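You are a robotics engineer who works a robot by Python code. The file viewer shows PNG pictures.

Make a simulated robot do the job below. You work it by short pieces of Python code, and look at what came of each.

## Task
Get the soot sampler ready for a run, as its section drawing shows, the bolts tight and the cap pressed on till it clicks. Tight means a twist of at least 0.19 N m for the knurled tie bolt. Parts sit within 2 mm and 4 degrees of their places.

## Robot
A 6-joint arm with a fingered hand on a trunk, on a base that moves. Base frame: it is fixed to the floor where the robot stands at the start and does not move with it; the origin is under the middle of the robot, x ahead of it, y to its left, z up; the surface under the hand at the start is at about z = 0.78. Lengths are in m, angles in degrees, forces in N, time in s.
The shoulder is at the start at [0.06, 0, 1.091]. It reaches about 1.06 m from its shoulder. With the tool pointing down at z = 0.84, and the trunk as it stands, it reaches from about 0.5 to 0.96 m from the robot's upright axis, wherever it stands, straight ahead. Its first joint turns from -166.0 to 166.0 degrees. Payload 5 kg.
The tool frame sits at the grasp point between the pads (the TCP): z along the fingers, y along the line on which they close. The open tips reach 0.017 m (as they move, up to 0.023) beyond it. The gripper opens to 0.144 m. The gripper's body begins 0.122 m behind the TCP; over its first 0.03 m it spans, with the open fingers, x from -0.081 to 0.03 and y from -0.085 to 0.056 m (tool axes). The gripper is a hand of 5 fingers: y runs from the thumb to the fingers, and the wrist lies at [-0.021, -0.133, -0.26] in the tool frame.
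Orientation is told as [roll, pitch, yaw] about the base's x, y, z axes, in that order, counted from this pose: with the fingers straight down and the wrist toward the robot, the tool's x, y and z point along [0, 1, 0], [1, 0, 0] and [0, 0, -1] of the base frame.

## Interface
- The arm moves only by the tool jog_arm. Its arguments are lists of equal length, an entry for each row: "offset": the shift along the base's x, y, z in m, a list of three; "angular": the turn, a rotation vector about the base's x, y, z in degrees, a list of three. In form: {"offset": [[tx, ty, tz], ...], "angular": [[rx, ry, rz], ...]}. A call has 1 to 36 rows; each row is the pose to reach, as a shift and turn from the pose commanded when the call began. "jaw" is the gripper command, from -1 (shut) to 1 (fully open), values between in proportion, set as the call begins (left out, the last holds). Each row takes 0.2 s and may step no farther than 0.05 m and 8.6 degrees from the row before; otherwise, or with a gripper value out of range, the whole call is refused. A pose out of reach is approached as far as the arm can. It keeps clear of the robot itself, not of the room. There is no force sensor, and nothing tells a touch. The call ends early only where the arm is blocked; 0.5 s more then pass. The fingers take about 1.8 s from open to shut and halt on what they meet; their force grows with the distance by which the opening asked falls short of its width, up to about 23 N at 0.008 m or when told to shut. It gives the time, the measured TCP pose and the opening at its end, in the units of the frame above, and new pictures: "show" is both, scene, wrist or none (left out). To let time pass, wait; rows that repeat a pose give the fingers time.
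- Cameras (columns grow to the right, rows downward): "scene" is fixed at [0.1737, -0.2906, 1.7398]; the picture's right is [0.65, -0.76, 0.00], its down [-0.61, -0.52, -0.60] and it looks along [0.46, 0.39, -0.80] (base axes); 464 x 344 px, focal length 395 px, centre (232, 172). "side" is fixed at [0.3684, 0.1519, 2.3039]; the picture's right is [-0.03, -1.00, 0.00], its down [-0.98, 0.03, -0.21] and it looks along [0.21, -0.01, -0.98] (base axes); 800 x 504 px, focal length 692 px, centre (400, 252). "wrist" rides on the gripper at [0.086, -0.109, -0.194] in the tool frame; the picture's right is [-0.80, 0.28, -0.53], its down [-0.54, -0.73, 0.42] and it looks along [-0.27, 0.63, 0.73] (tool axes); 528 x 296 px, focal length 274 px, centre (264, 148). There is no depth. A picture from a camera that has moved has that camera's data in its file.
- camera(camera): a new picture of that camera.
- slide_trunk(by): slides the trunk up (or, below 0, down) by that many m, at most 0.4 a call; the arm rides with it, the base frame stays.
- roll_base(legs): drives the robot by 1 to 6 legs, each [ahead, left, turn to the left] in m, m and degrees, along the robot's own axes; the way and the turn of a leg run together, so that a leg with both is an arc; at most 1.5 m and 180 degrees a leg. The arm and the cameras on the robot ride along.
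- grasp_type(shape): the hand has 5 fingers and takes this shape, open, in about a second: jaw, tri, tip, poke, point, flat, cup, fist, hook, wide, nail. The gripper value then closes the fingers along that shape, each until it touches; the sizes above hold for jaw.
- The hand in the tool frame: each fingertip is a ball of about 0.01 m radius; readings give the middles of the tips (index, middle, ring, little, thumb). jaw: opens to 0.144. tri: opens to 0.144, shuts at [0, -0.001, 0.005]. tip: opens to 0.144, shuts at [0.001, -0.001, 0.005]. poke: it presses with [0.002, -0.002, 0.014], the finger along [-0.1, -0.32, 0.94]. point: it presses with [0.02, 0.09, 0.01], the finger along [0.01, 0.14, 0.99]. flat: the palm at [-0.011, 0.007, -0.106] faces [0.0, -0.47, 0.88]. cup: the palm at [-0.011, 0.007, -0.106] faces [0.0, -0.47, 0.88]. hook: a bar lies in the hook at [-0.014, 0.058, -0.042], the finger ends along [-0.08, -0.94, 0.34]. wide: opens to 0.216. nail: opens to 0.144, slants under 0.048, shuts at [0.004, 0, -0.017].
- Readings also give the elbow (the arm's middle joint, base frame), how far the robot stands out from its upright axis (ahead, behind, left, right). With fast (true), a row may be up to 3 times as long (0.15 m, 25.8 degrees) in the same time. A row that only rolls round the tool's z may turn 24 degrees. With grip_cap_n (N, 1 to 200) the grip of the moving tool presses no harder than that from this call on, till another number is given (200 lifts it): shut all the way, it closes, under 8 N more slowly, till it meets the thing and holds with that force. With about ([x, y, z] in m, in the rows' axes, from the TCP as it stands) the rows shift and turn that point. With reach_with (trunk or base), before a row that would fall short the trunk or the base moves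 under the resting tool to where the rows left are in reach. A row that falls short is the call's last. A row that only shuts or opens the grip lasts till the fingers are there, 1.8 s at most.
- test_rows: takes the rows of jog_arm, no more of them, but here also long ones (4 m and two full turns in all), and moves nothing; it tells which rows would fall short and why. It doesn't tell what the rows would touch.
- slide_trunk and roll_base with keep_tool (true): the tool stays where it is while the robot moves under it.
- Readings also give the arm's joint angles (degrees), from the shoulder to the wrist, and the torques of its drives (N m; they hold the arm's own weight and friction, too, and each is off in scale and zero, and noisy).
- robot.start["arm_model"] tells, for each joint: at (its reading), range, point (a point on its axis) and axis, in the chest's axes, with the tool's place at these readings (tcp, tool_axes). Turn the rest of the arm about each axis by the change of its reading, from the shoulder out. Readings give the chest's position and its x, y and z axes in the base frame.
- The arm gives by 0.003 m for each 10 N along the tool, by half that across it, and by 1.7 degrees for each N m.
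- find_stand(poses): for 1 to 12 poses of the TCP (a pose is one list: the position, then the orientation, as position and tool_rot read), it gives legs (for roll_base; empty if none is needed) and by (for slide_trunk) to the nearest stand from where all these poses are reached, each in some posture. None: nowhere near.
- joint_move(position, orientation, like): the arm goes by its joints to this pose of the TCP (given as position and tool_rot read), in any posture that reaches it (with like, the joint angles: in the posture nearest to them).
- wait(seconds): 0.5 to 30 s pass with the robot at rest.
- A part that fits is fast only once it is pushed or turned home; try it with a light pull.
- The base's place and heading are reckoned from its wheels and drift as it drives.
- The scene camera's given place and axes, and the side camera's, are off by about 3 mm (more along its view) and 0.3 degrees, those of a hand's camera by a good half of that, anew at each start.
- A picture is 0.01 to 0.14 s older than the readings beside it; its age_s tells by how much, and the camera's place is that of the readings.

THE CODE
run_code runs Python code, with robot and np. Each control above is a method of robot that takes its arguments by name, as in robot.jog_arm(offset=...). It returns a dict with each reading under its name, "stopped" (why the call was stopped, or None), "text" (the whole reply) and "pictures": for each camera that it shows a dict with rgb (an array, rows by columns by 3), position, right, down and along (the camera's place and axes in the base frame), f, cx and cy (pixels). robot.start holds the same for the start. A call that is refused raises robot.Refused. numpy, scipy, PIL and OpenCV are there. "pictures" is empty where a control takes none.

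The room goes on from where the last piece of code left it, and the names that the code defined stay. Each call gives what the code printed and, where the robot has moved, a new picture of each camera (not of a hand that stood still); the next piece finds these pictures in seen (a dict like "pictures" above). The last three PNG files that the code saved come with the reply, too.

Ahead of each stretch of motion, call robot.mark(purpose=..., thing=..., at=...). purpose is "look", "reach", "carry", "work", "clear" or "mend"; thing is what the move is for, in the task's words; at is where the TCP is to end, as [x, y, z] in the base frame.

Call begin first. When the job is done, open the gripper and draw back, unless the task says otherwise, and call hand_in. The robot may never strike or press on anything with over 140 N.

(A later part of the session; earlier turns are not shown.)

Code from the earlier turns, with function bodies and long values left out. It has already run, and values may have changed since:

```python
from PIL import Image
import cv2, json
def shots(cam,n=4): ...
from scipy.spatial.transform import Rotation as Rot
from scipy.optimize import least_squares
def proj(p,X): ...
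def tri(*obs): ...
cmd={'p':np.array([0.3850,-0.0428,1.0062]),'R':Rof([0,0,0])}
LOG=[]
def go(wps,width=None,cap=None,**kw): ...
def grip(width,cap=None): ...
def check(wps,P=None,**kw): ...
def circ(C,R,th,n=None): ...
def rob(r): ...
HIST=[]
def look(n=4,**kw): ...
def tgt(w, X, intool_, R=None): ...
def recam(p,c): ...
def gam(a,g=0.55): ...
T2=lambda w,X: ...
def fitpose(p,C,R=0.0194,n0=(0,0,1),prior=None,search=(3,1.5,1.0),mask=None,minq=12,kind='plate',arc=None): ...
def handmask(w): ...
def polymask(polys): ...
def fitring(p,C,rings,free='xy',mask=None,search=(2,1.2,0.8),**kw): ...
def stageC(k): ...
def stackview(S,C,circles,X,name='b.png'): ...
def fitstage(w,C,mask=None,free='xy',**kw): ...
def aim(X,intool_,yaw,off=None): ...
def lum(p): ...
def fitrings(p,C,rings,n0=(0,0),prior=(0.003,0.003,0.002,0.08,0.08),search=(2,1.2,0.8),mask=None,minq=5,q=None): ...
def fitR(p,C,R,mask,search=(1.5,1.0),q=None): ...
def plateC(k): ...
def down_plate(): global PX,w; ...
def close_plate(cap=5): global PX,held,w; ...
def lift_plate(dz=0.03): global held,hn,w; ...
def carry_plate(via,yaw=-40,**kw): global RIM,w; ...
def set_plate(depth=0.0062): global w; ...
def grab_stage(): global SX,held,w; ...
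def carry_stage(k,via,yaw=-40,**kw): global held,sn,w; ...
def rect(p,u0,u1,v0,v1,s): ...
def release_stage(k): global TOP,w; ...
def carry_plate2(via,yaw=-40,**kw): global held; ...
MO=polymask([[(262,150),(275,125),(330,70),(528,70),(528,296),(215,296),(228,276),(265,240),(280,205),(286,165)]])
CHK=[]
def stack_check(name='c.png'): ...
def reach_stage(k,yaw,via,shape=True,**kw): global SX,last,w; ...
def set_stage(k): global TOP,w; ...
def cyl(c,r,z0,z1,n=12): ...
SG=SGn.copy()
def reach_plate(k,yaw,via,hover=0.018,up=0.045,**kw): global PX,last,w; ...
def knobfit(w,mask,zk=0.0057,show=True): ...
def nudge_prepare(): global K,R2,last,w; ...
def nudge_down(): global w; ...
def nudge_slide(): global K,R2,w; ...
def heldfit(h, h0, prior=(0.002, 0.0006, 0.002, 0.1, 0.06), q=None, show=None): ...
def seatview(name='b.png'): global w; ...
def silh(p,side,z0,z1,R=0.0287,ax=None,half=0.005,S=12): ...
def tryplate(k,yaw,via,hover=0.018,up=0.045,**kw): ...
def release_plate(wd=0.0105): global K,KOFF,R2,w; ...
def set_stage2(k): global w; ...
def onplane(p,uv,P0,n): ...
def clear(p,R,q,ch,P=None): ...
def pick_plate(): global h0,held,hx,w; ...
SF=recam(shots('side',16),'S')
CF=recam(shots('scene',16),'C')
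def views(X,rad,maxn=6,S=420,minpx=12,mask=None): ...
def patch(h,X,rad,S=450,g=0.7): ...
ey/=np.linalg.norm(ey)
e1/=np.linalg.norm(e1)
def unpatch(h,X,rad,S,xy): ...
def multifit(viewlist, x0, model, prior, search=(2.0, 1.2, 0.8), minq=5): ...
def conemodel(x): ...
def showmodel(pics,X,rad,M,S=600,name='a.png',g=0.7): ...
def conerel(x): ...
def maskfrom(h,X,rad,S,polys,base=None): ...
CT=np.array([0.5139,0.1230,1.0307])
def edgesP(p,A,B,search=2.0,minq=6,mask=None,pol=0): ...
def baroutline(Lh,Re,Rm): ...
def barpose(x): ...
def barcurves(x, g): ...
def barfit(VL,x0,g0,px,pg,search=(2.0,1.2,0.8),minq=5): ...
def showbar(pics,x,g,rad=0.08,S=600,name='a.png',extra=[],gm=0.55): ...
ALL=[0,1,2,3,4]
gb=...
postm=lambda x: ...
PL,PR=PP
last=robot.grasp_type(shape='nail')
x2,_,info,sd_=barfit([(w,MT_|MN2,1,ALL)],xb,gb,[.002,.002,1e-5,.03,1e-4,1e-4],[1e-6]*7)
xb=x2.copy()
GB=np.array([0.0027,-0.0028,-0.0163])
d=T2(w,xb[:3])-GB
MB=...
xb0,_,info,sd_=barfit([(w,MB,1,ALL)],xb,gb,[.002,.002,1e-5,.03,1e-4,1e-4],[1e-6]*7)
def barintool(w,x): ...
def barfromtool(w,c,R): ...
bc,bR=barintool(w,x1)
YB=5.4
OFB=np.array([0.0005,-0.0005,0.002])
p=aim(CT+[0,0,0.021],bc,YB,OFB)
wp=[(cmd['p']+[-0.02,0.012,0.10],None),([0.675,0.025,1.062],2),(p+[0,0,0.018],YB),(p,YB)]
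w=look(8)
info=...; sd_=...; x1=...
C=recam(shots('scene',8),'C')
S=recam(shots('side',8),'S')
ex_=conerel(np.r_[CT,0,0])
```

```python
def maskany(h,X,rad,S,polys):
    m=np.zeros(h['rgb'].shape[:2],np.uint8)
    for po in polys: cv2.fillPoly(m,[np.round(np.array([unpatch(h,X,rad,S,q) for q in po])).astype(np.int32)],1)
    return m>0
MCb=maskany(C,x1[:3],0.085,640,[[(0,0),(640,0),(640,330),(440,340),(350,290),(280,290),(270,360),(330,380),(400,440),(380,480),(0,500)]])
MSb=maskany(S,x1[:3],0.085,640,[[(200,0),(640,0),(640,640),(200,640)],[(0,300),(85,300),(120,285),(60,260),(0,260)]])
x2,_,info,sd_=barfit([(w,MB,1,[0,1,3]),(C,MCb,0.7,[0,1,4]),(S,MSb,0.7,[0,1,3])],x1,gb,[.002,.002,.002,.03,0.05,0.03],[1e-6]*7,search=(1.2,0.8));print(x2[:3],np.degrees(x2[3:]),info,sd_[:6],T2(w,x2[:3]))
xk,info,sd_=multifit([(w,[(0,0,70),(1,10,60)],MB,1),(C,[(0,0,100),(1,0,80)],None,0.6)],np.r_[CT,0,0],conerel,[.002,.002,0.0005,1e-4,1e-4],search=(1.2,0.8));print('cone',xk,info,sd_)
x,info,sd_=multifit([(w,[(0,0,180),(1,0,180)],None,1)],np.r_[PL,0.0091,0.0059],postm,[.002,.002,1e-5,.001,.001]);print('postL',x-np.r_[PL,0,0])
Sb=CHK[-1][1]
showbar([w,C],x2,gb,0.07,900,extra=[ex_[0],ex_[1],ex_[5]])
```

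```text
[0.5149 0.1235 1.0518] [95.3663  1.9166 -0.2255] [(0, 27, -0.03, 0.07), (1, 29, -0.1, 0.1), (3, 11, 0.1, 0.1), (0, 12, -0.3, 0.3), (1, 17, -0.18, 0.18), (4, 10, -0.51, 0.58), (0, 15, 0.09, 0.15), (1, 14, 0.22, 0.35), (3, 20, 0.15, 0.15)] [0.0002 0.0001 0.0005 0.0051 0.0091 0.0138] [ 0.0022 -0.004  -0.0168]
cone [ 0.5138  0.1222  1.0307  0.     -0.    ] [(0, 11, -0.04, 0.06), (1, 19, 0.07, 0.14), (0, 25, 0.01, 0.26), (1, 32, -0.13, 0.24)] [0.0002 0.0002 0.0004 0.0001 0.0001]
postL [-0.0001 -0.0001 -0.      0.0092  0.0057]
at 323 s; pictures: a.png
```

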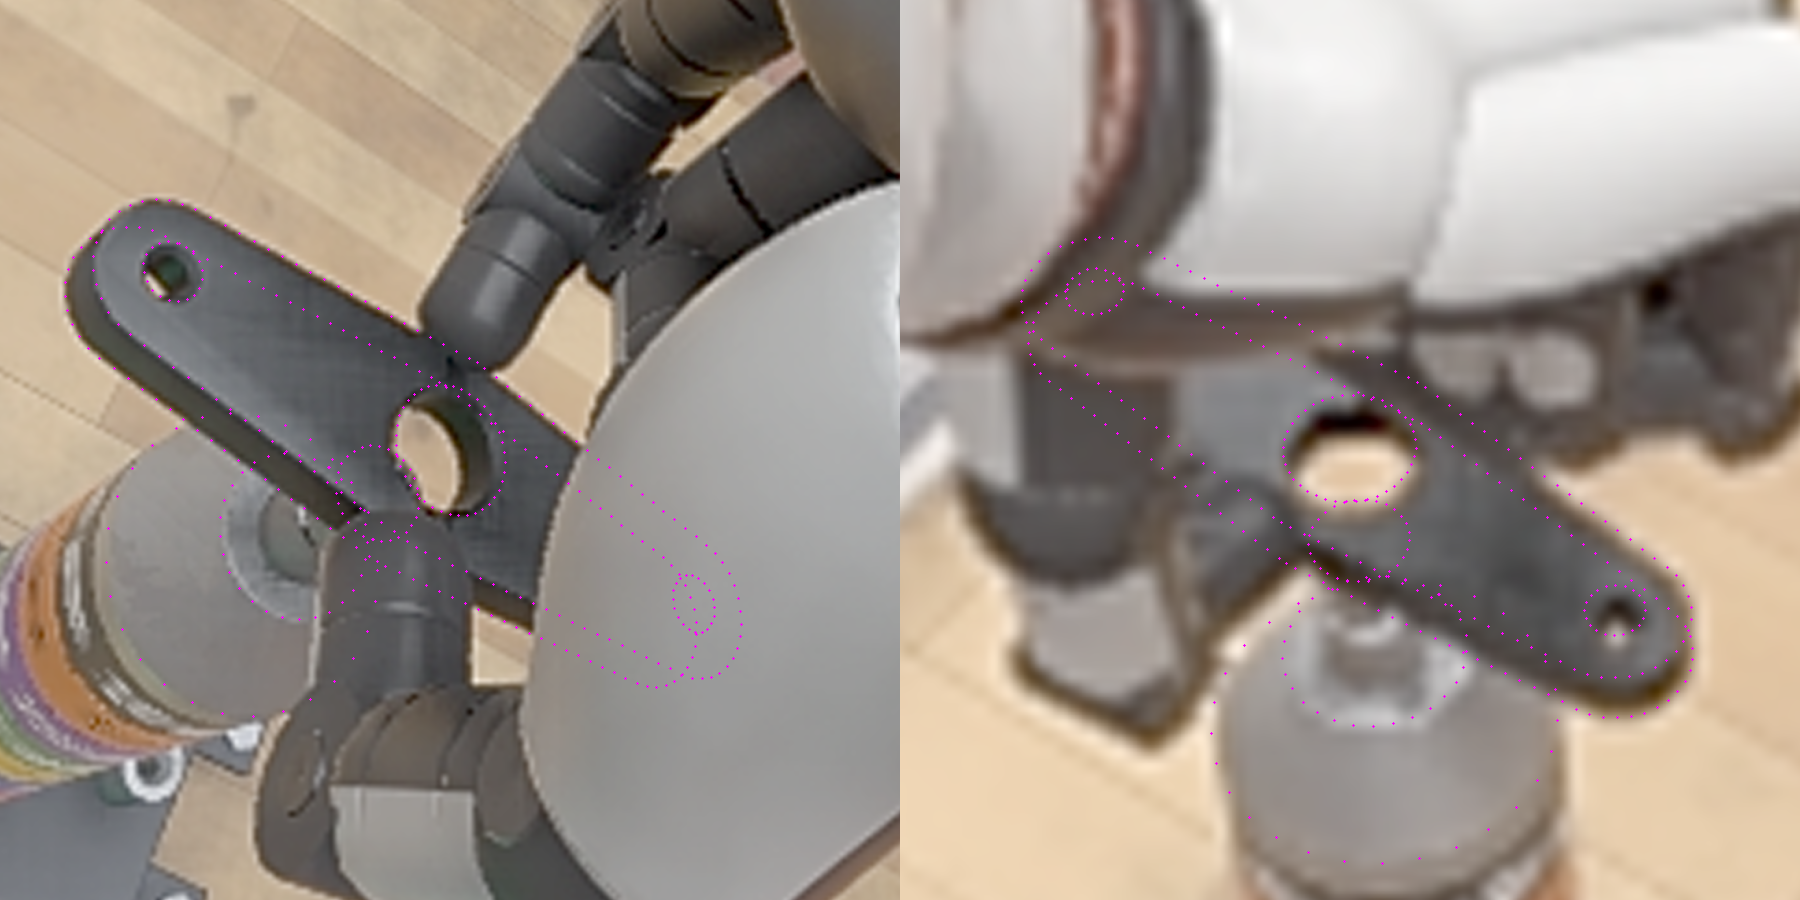

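```python
CT=np.array([0.5139,0.1226,1.0307])
bc,bR=barintool(w,x2)
dR=Rot.from_rotvec(np.radians([-1.6,0.2,0.3])).as_matrix()
Rn=dR@cmd['R'];Ra=dR@w['tR']
pa=tgt(w,CT+[0,0,0.0155],bc,Ra);pb=tgt(w,CT+[0,0,0.003],bc,Ra);print(pa,pb)
go([(pa,Rn),(pb,Rn)],v=0.015,blend=0.002,w=5)
def barlook(name='a.png',useS=True):
    global w,x2,C,S
    w=look(8);C=recam(shots('scene',8),'C');S=recam(shots('side',8),'S')
    x0=barfromtool(w,bc,bR)
    MCb=maskany(C,x0[:3],0.085,640,[[(0,0),(640,0),(640,330),(440,340),(370,290),(370,380),(400,440),(380,480),(0,500)]])
    MSb=maskany(S,x0[:3],0.085,640,[[(200,0),(640,0),(640,640),(200,640)],[(0,300),(85,300),(120,285),(60,260),(0,260)]])
    x2,_,info,sd_=barfit([(w,MB,1,[0,1,3]),(C,MCb,0.7,[0,1]),(S,MSb,0.7,[0,1,3])],x0,gb,[.001,.001,.001,.03,0.05,0.03],[1e-6]*7,search=(1.8,1.2,0.8));print(x2[:3],np.degrees(x2[3:]),[i[1:] for i in info],T2(w,x2[:3]))
    showbar([w,C],x2,gb,0.07,900,name,extra=[conerel(np.r_[CT,0,0])[i] for i in(0,2,5)])
barlook()
xk,info,sd_=multifit([(w,[(0,0,60),(2,0,180)],None,1),(C,[(0,0,80)],None,0.6)],np.r_[CT,0,0],conerel,[.002,.002,0.0003,1e-4,1e-4],search=(1.5,0.8));print('cone',xk,info,sd_)
```

```text
[0.5162 0.1202 1.0278] [0.5162 0.1202 1.0153]
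t 324.9 n 7 cmd [0.5162 0.1202 1.0153] [-1.6  0.4  5.7] err mm [ 0.7 -0.6 -1.4] rot [-1.5, 0.4, 5.8] w 0.0271 q [15.1, -10.6, 0.0, 130.3, 16.8, 31.9, -48.3] chz 1.0909
loc n 202 rms 0.87 dx [ 0.7  0.2 -0.1] [-0.07 -0.05 -0.07] tool [0.5187 0.1201 1.0169] [-1.57  0.36  5.8 ] -cmd [ 2.5 -0.1  1.7]
[0.5143 0.1224 1.0338] [95.7194  0.3824  0.1227] [(27, -0.07, 0.07), (29, -0.09, 0.09), (11, 0.04, 0.18), (14, -0.32, 0.32), (17, -0.18, 0.18), (11, 0.18, 0.33), (12, 0.14, 0.19), (20, 0.18, 0.18)] [ 0.0023 -0.0042 -0.0169]
cone [0.5139 0.1224 1.031  0.     0.    ] [(0, 19, -0.08, 0.18), (2, 72, -0.21, 0.21), (0, 15, 0.04, 0.2)] [0.0001 0.0001 0.0002 0.0001 0.0001]
at 325 s; pictures: scene, wrist, side, a.png
```

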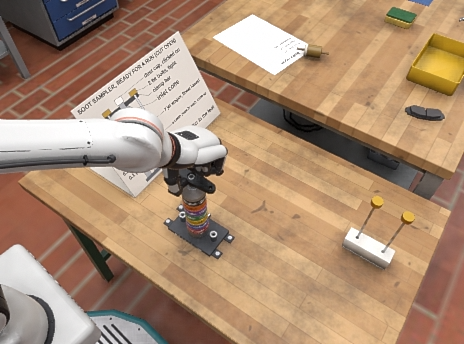

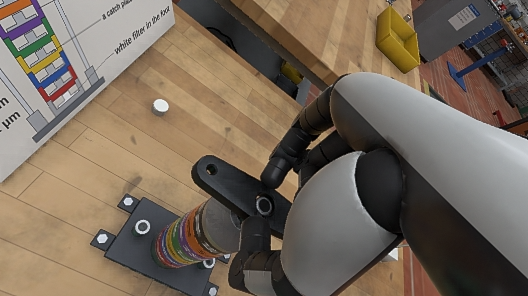

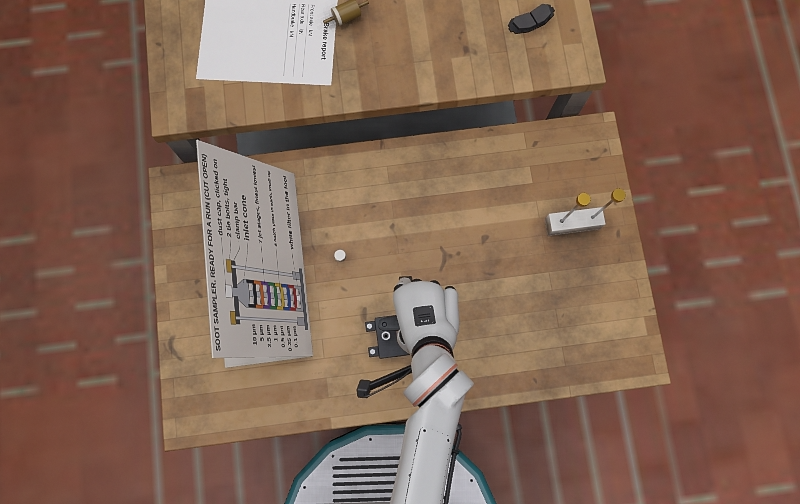

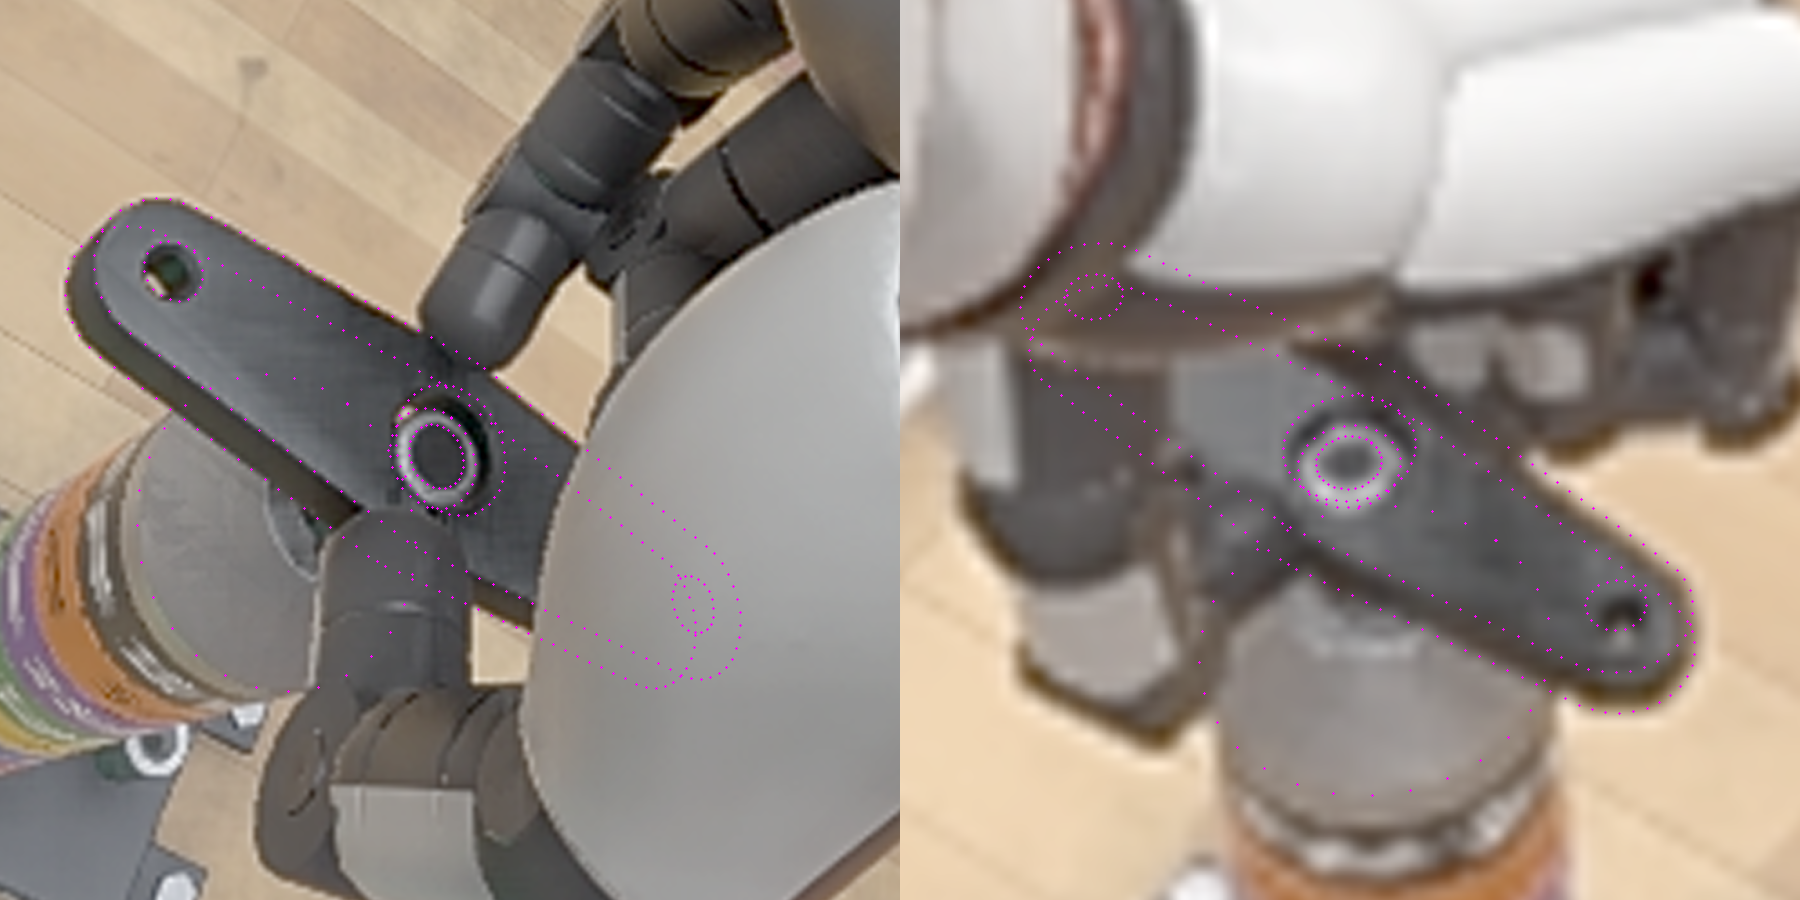

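```python
bc,bR=barintool(w,x2)
pa=tgt(w,[0.5137,0.1226,1.028],bc);pb=tgt(w,[0.5136,0.1229,1.0114],bc)
go([(pa,None),(pb,None)],v=0.016,blend=0.002,v1=0.006,d1=0.003)
print(last['fingertips'][0],last['fingertips'][4],last['joint torques'],LOG[-2][2]['joint torques'])
barlook()
xk,info,sd_=multifit([(w,[(0,0,60),(2,0,180)],None,1),(C,[(0,0,80)],None,0.6)],np.r_[CT,0,0],conerel,[.002,.002,0.0003,1e-4,1e-4],search=(1.5,0.8));print('cone',xk,info,sd_)
```

```text
t 327.1 n 9 cmd [0.5155 0.1207 0.9929] [-1.6  0.4  5.7] err mm [ 2.  -0.2  0.7] rot [-1.5, 0.4, 5.8] w 0.0274 q [15.2, -9.1, 0.0, 132.1, 20.9, 28.4, -51.1] chz 1.091
[0.0026, 0.0231, -0.0163] [0.002, -0.0274, -0.0181] [-0.04, -13.24, -1.71, -14.9, 0.59, -1.11, -0.14] [0.46, -14.64, -1.82, -17.65, 1.0, -1.4, -0.18]
loc n 200 rms 0.86 dx [0.1 1.2 0.4] [-0.09 -0.05 -0.07] tool [0.5176 0.12   0.9962] [-1.58  0.29  5.8 ] -cmd [ 2.1 -0.7  3.4]
[0.5135 0.1223 1.0137] [95.9971 -0.1076  0.2453] [(22, -0.07, 0.07), (28, -0.09, 0.09), (11, 0.01, 0.13), (11, -0.46, 0.46), (17, -0.17, 0.17), (16, 0.32, 0.32), (13, 0.17, 0.29), (20, 0.15, 0.17)] [ 0.0022 -0.0039 -0.0176]
cone [ 0.5137  0.1227  1.031   0.     -0.    ] [(0, 17, -0.06, 0.14), (2, 43, -0.17, 0.18), (0, 20, 0.06, 0.25)] [0.0002 0.0001 0.0002 0.0001 0.0001]
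at 327 s; pictures: scene, wrist, side, a.png
```

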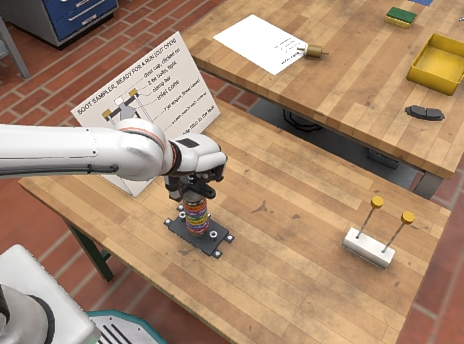

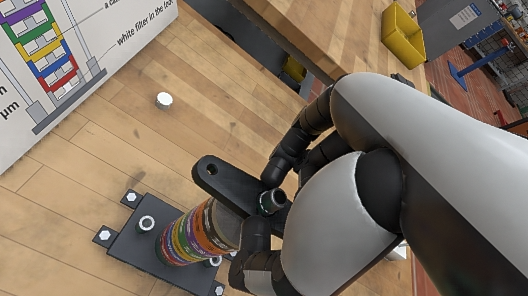

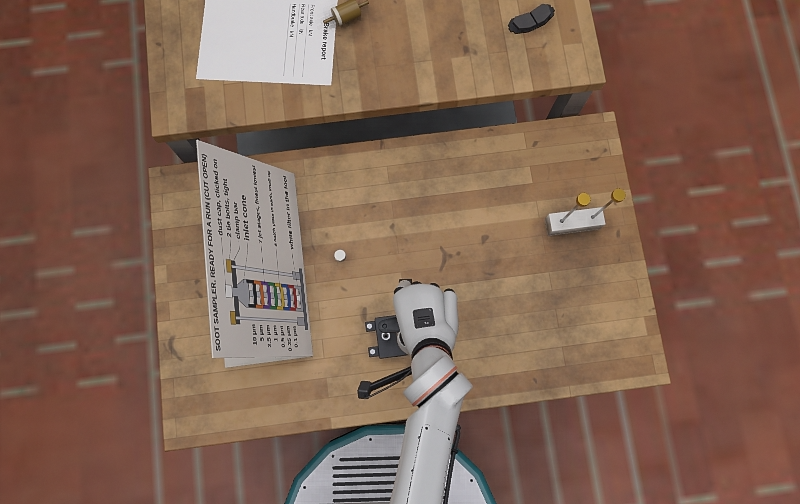

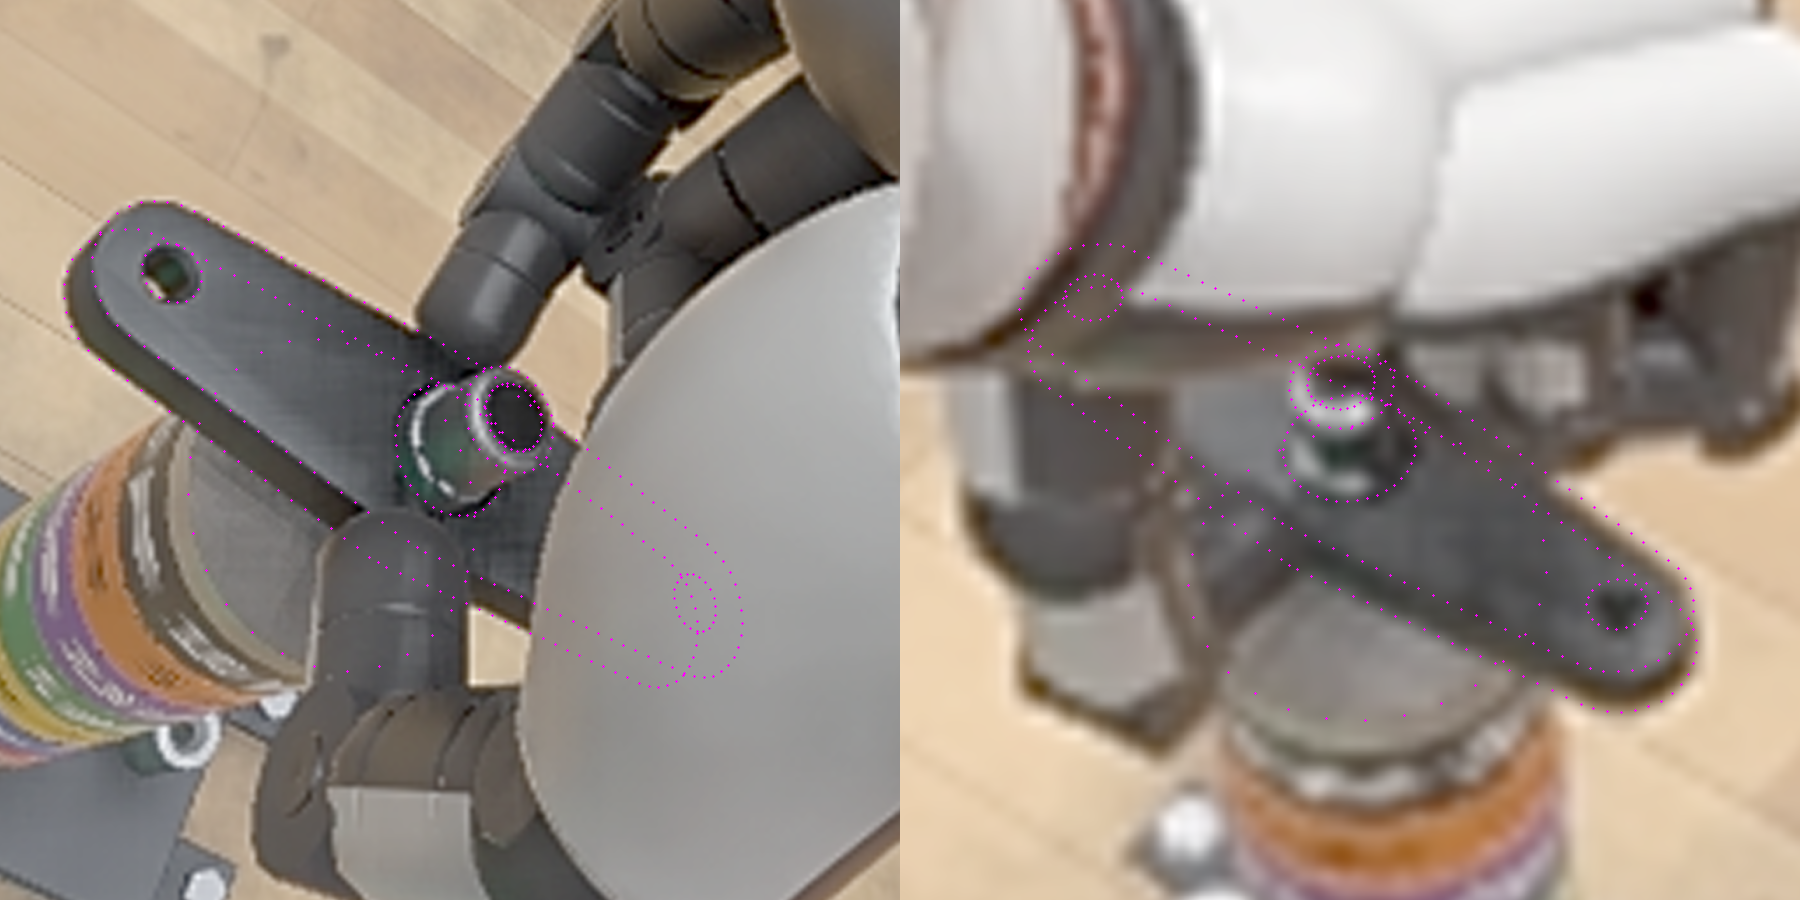

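```python
robot.mark(purpose='clear',thing='clamp bar',at=[0.5155,0.121,1.045])
grip(0.042,cap=5)
go([(cmd['p']+[0,0,0.052],None)],v=0.1,v0=0.03,d0=0.005,cap=12)
w=look(8);C=recam(shots('scene',8),'C');S=recam(shots('side',8),'S')
x0=np.r_[x2[:2],1.012,x2[3],0,0]
showbar([w,C,S],x0,gb,0.085,640,'b.png',extra=[conerel(np.r_[CT,0,0])[i] for i in(0,2,5)])
```

```text
t 328.6 n 1 cmd [0.5155 0.1207 0.9929] [-1.6  0.4  5.7] err mm [-0.2 -0.1 -0.8] rot [-1.5, 0.4, 5.8] w 0.0416 q [15.2, -9.1, 0.0, 132.2, 21.1, 28.2, -51.1] chz 1.091
tips [0.0021, 0.0323, -0.0165] [0.0025, -0.0313, -0.0178]
t 330.1 n 5 cmd [0.5155 0.1207 1.0449] [-1.6  0.4  5.7] err mm [ 0.3 -0.3  0.5] rot [-1.4, 0.4, 5.9] w 0.0408 q [15.1, -12.8, 0.0, 127.8, 12.3, 36.8, -46.0] chz 1.091
loc n 225 rms 0.85 dx [-0.7  1.2 -0.3] [-0.03 -0.15 -0.01] tool [0.5178 0.1201 1.0465] [-1.62  0.25  5.79] -cmd [ 2.3 -0.6  1.6]
at 330 s; pictures: scene, wrist, side, b.png
```

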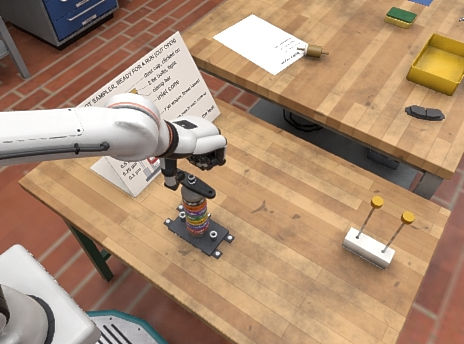

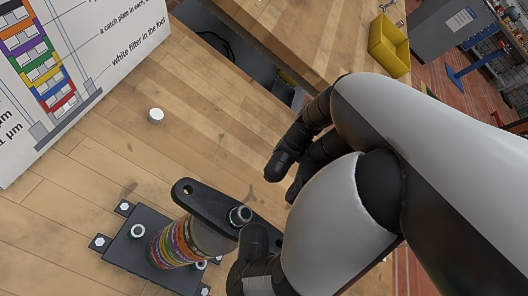

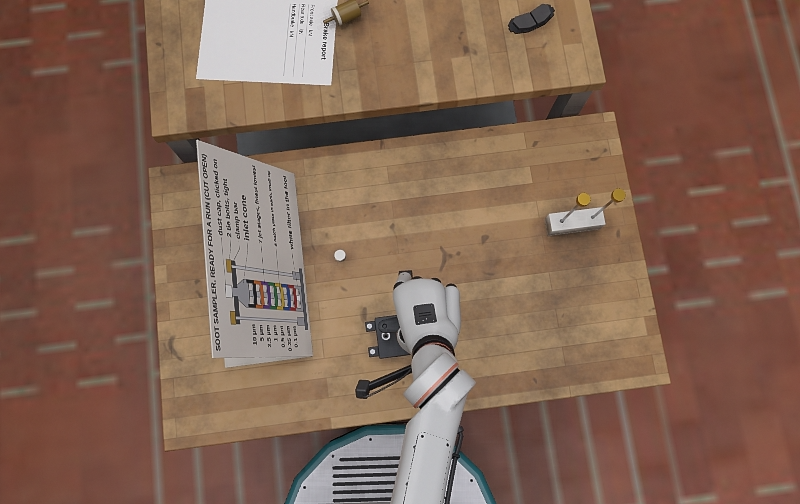

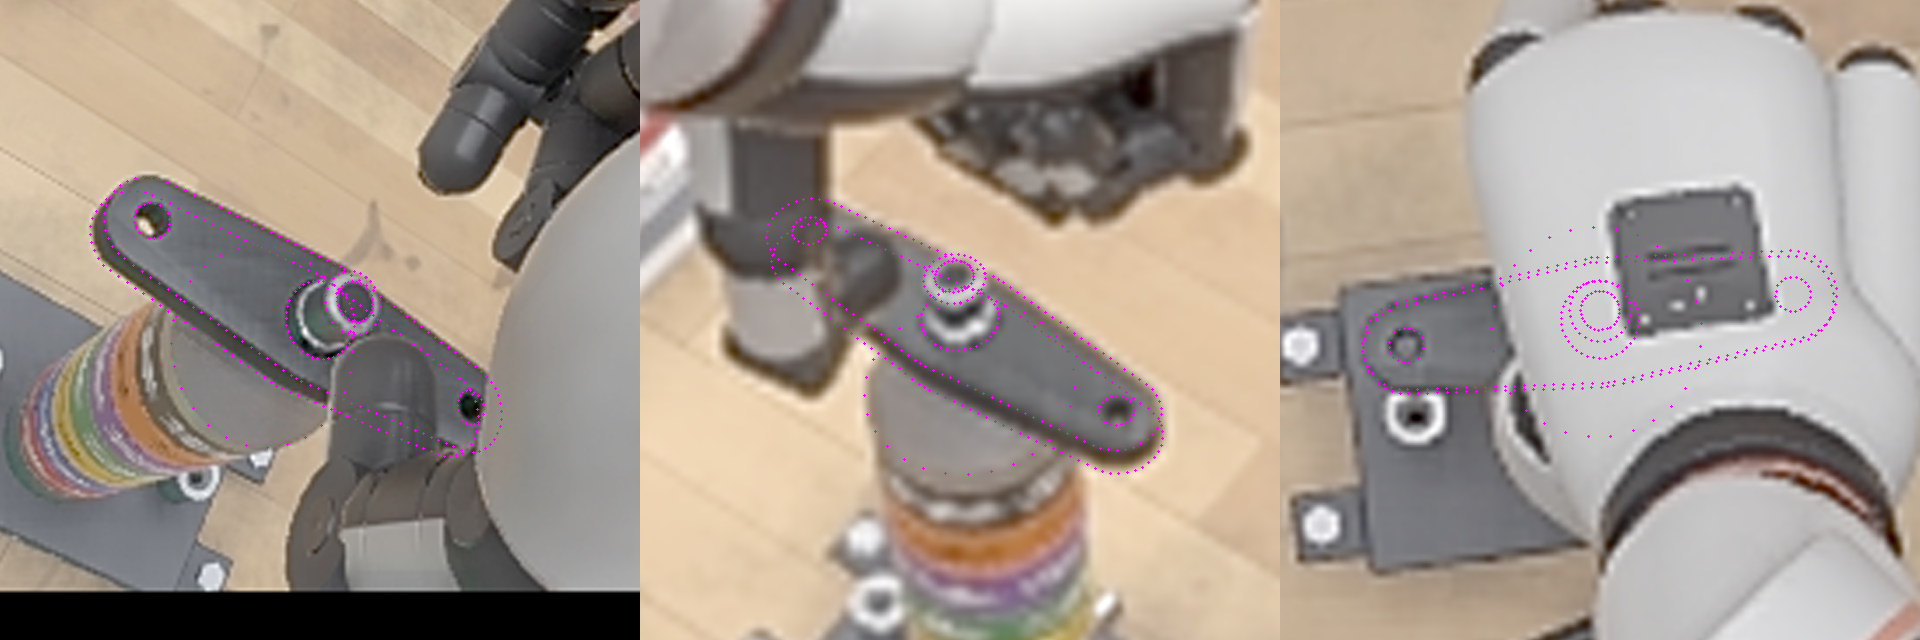

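```python
MB2=maskfrom(w,x0[:3],0.085,640,[[(320,370),(340,335),(400,325),(445,360),(445,450),(470,460),(475,350),(490,200),(410,160),(480,0),(900,0),(900,700),(280,700),(280,500),(320,450)]])
MC2=maskany(C,x0[:3],0.085,640,[[(0,0),(270,0),(270,290),(230,340),(0,420)]])
x3,_,info,sd_=barfit([(w,MB2,1,[0,1,3,4]),(C,MC2,0.7,[0,1])],x0,gb,[.002,.002,.001,.03,0.02,0.02],[1e-6]*7,search=(1.8,1.2,0.8));print(x3[:3],np.degrees(x3[3:]),[i[1:] for i in info],sd_[:6])
xk,info,sd_=multifit([(w,[(0,0,60),(2,0,180)],MB2,1),(C,[(0,0,60),(2,0,180)],None,0.6)],np.r_[CT,0,0],conerel,[.002,.002,0.001,1e-4,1e-4],search=(1.5,0.8));print('cone',xk,info,sd_)
c_,R_=barpose(x3);HL=c_+R_[:,0]*gb[0];HR=c_-R_[:,0]*gb[0];print('holes',HL,HR,(HL-PL)*1e3,(HR-PR)*1e3);WB=w
B1=np.array([0.747,-0.221,0.995]);B2=np.array([0.754,-0.290,0.995]);BK=np.array([0.75,-0.255,0.825])
for P_ in(B1,B2,BK):
    v_=views(P_,0.02);print([(i,round(d,3),u.round()) for d,i,u,r in v_][:10])
v1=views((B1+B2)/2,0.06);v2=views(BK,0.06)
ims=[patch(HIST[i],(B1+B2)/2,0.07,450)[0] for d,i,u,r in v1[:2]]+[patch(SF,(B1+B2)/2,0.07,450)[0],patch(CF,(B1+B2)/2,0.07,450)[0]]
ims2=[patch(HIST[i],BK,0.08,450)[0] for d,i,u,r in v2[:2]]+[patch(SF,BK,0.08,450)[0],patch(CF,BK,0.08,450)[0]]
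Image.fromarray(np.vstack([np.hstack(ims),np.hstack(ims2)])).save('a.png')
```

```text
[0.5138 0.1222 1.0131] [95.9174 -0.2286  0.8151] [(45, 0.06, 0.06), (35, 0.04, 0.07), (11, -0.08, 0.19), (9, 0.04, 0.16), (36, -0.2, 0.2), (40, -0.2, 0.2)] [0.0002 0.0001 0.0004 0.004  0.008  0.0126]
cone [ 0.5135  0.1228  1.0313 -0.     -0.    ] [(0, 13, -0.08, 0.2), (2, 72, -0.08, 0.08), (0, 14, 0.1, 0.19), (2, 72, 0.3, 0.3)] [0.0002 0.0001 0.0003 0.0001 0.0001]
holes [0.5084 0.1737 1.013 ] [0.5191 0.0707 1.0132] [  0.1231  -1.0144 195.1306] [  0.4994  -0.8907 196.1708]
[(33, np.float64(0.336), array([517.,  68.])), (45, np.float64(0.436), array([423.,   8.])), (44, np.float64(0.436), array([423.,   8.])), (43, np.float64(0.436), array([423.,   8.])), (64, np.float64(0.437), array([424.,  10.])), (59, np.float64(0.437), array([421.,   9.])), (37, np.float64(0.438), array([421.,   9.])), (53, np.float64(0.44), array([421.,   9.])), (76, np.float64(0.441), array([419.,  13.])), (50, np.float64(0.444), array([416.,  15.]))]
[(48, np.float64(0.465), array([452.,   8.])), (60, np.float64(0.468), array([447.,   9.])), (25, np.float64(0.47), array([448.,   9.])), (46, np.float64(0.473), array([448.,  12.])), (54, np.float64(0.473), array([445.,  11.])), (47, np.float64(0.477), array([444.,  15.])), (45, np.float64(0.48), array([439.,  15.])), (44, np.float64(0.48), array([439.,  15.])), (43, np.float64(0.48), array([438.,  16.])), (64, np.float64(0.481), array([439.,  17.]))]
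[(57, np.float64(0.222), array([247.,  88.])), (58, np.float64(0.222), array([248.,  88.])), (56, np.float64(0.239), array([236., 103.])), (119, np.float64(0.326), array([160.,  28.])), (52, np.float64(0.344), array([308.,  59.])), (51, np.float64(0.367), array([292.,  75.])), (17, np.float64(0.521), array([385.,  48.])), (16, np.float64(0.522), array([384.,  48.])), (15, np.float64(0.535), array([376.,  55.])), (31, np.float64(0.539), array([375.,  58.]))]
at 330 s; pictures: a.png
```

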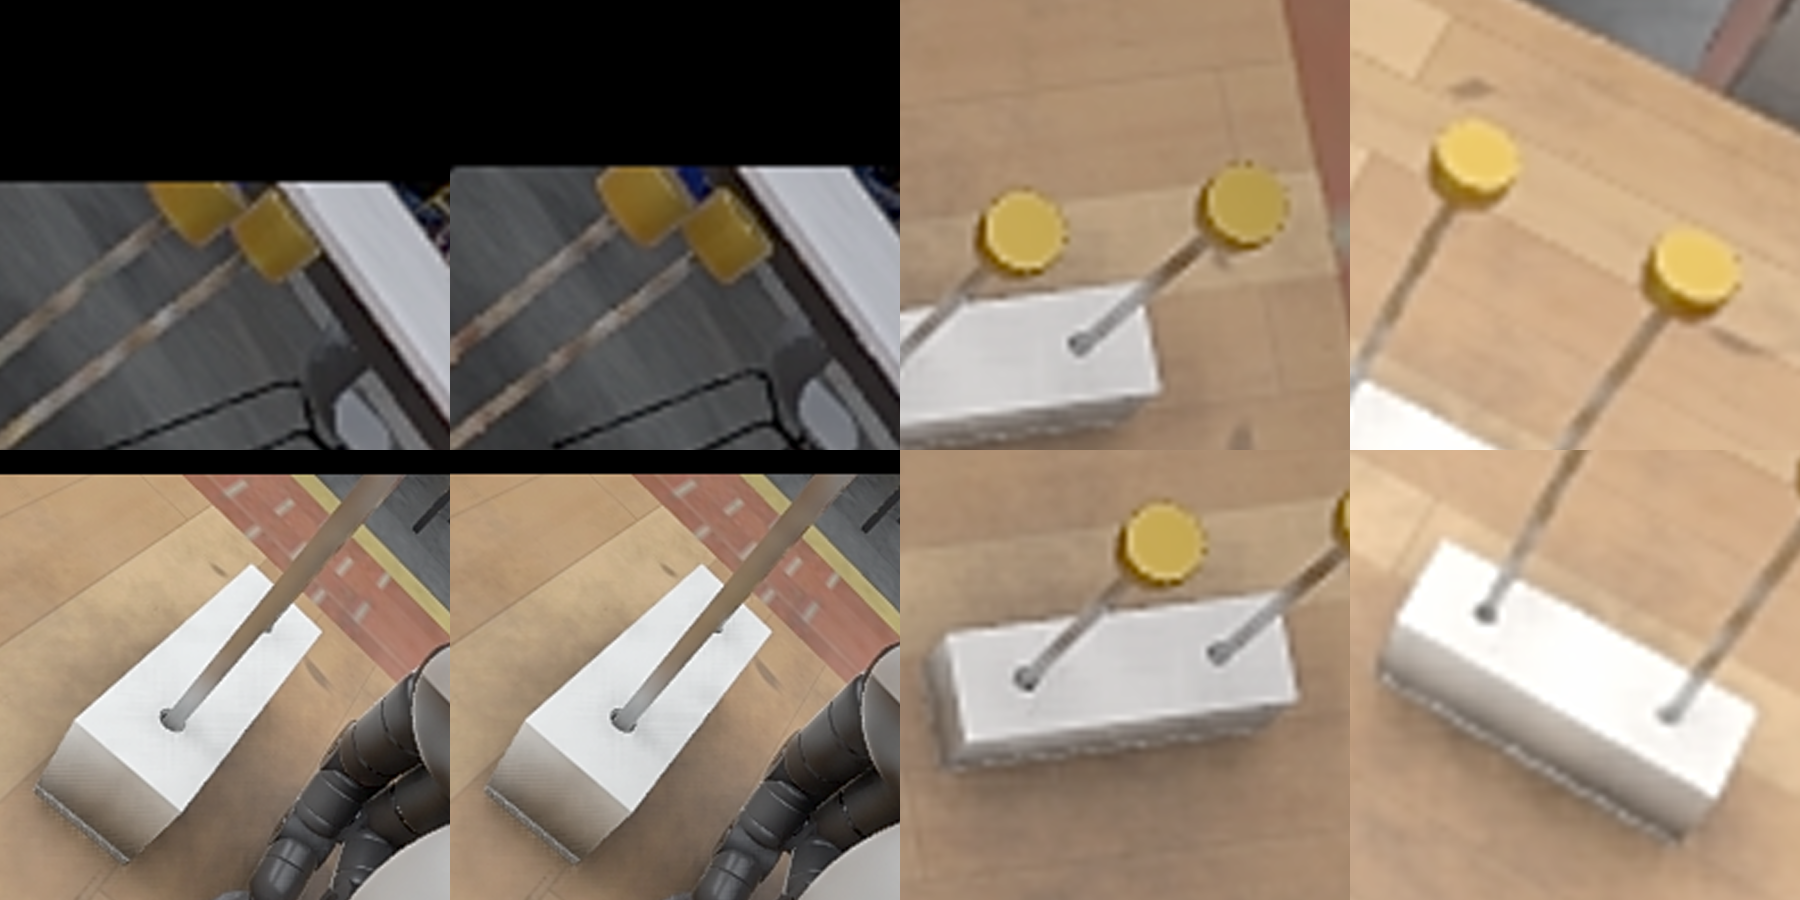

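```python
XBAR=x3.copy()
def boltax(x):
    n=np.array([x[3],x[4],1.]);return n/np.linalg.norm(n)
def boltedges(p_,x,g,L0=0.02,L1=0.16):
    # x: head top centre, lean; g: Rh,Hh,rs. returns list of (points, points ahead) for silhouettes
    n=boltax(x);out=[];cam=np.array(p_['position'])
    v=cam-x[:3];u=np.cross(n,v);u/=np.linalg.norm(u);f=np.cross(u,n)
    th=np.radians(np.arange(-85,86,10.));e=np.cos(th)[:,None]*f+np.sin(th)[:,None]*u;t=np.cross(n,e)
    s=np.sign(v@n)
    A=x[:3]-n*0.0004-s*e*g[0];out.append((A,A+t*2e-4))                       # top circle, outline half
    A=x[:3]-n*(g[1]-0.0004)+s*e*g[0];k=np.abs(th)>(0.3 if s>0 else -1);out.append((A[k],A[k]+t[k]*2e-4))  # bottom circle, outline half
    d=np.arange(L0,L1,0.004)[:,None]
    for sg in(1,-1):
        A=x[:3]-n*d+sg*u*g[2];out.append((A,A+n*2e-4))
    return out
def boltfit(VL,x0,g0,px,pg,search=(2,1.2,0.8),minq=4):
    v=np.r_[x0,g0].astype(float);v0=v.copy();sg=np.r_[px,pg]
    for se in search:
        E=[]
        for p_,mask,wt,use,L0,L1 in VL:
            Cv=boltedges(p_,v[:5],v[5:],L0,L1)
            for i in use:
                ok,uv,N=edgesP(p_,Cv[i][0],Cv[i][1],se,minq,mask)
                if ok.any(): E.append((p_,i,ok,uv[ok],N[ok],wt,L0,L1))
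        def res(v): return [np.sum((proj(p_,boltedges(p_,v[:5],v[5:],L0,L1)[i][0][ok])-uv)*N,1) for p_,i,ok,uv,N,wt,L0,L1 in E]
        s=least_squares(lambda v:np.r_[np.concatenate([rob(r/0.2)*0.5*e[5] for r,e in zip(res(v),E)]),(v-v0)/sg],v,x_scale=np.maximum(sg,1e-4));v=s.x
    return v[:5],v[5:],[(e[1],len(r),round(float(np.median(r)),2),round(float(np.median(np.abs(r))),2)) for r,e in zip(res(v),E)],np.sqrt(np.diag(np.linalg.inv(s.jac.T@s.jac)))
def showbolt(pics,x,g,Xc,rad,S=600,name='a.png',L=0.2,extra=[],gm=0.7):
    o=[];n=boltax(x)
    for h in pics:
        im,f_=patch(h,Xc,rad,S,gm);th=np.linspace(0,6.28,30)
        for A in [c[0] for c in boltedges(h,x,g,g[1],L)[2:]]+[circ(x[:3],g[0],th,n),circ(x[:3]-n*g[1],g[0],th,n),circ(x[:3]-n*L,g[2],th[::3],n)]+[circ(c,R,th,n_) for c,R,n_ in extra]:
            for u in f_(A):
                if np.all(np.abs(u)<1e4): cv2.circle(im,(int(u[0]),int(u[1])),1,(255,0,255),-1)
        o.append(im)
    if name: Image.fromarray(np.hstack(o)).save(name)
    return np.hstack(o)
Bm=(B1+B2)/2
t1,e1_=tri((SF,unpatch(SF,Bm,0.07,450,(125,231))),(CF,unpatch(CF,Bm,0.07,450,(127,156))));t2,e2_=tri((SF,unpatch(SF,Bm,0.07,450,(347,204))),(CF,unpatch(CF,Bm,0.07,450,(344,266))))
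k1,e3=tri((SF,unpatch(SF,BK,0.08,450,(127,228))),(CF,unpatch(CF,BK,0.08,450,(137,163))),(HIST[57],unpatch(HIST[57],BK,0.08,450,(174,270))));k2,e4=tri((SF,unpatch(SF,BK,0.08,450,(318,204))),(CF,unpatch(CF,BK,0.08,450,(319,264))))
print(t1,t2,k1,k2,e1_,e2_,e3,e4)
BO=[]
for t_,k_ in((t1,k1),(t2,k2)):
    ln=(t_-k_)[:2]/(t_-k_)[2]
    VL=[(SF,None,0.7,[0,1,2,3],0.05,0.12),(CF,None,0.7,[0,1,2,3],0.04,0.12)]+[(HIST[i],MO,1,[2,3],0.02,0.11) for i in(77,78,61)]+([(HIST[57],MO,1,[2,3],0.1,0.165),(HIST[119],MO,1,[2,3],0.1,0.165)] if t_ is t1 else [(HIST[119],MO,1,[2,3],0.1,0.165)])
    x,g,info,sd_=boltfit(VL,np.r_[t_,ln],[0.013,0.014,0.003],[.001,.001,.002,.01,.01],[.001,.002,.0005],search=(1.2,0.8));print(x[:3],np.degrees(x[3:]),g,sd_);BO.append((x,g))
o=[showbolt([HIST[77],SF,CF],x,g,x[:3]-[0,0,0.015],0.035,500,None) for x,g in BO]
Image.fromarray(np.vstack(o)).save('a.png')
h=HIST[-1];U,V=np.meshgrid(np.arange(0.05,0.25,0.00015),np.arange(0.10,-0.005,-0.00015));XX=SG[0]+U[...,None]*e1+V[...,None]*ey
uv=proj(h,XX.reshape(-1,3)).reshape(U.shape+(2,)).astype(np.float32);Image.fromarray(cv2.remap(gam(h['rgb'],0.8),uv[...,0]-0.5,uv[...,1]-0.5,cv2.INTER_CUBIC)).save('b.png')
```

```text
[ 0.7464 -0.2212  1.0047] [ 0.7531 -0.2904  1.0051] [ 0.7487 -0.2191  0.8287] [ 0.7558 -0.2876  0.8286] [array([-0.11,  0.1 ]), array([ 0.13, -0.02])] [array([-0.13,  0.1 ]), array([ 0.16, -0.02])] [array([-0.03,  0.06]), array([-0.07,  0.05]), array([-0.11, -0.52])] [array([-0.03,  0.03]), array([ 0.04, -0.  ])]
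[ 0.7465 -0.2211  1.0055] [-0.5824 -0.6081] [0.0122 0.0141 0.0028] [0.0002 0.0002 0.0008 0.0013 0.0021 0.0003 0.0013 0.    ]
[ 0.7535 -0.2907  1.0059] [-0.5874 -0.6841] [0.0124 0.014  0.0028] [0.0002 0.0003 0.0008 0.003  0.0038 0.0003 0.0013 0.0001]
at 330 s; pictures: a.png, b.png
```

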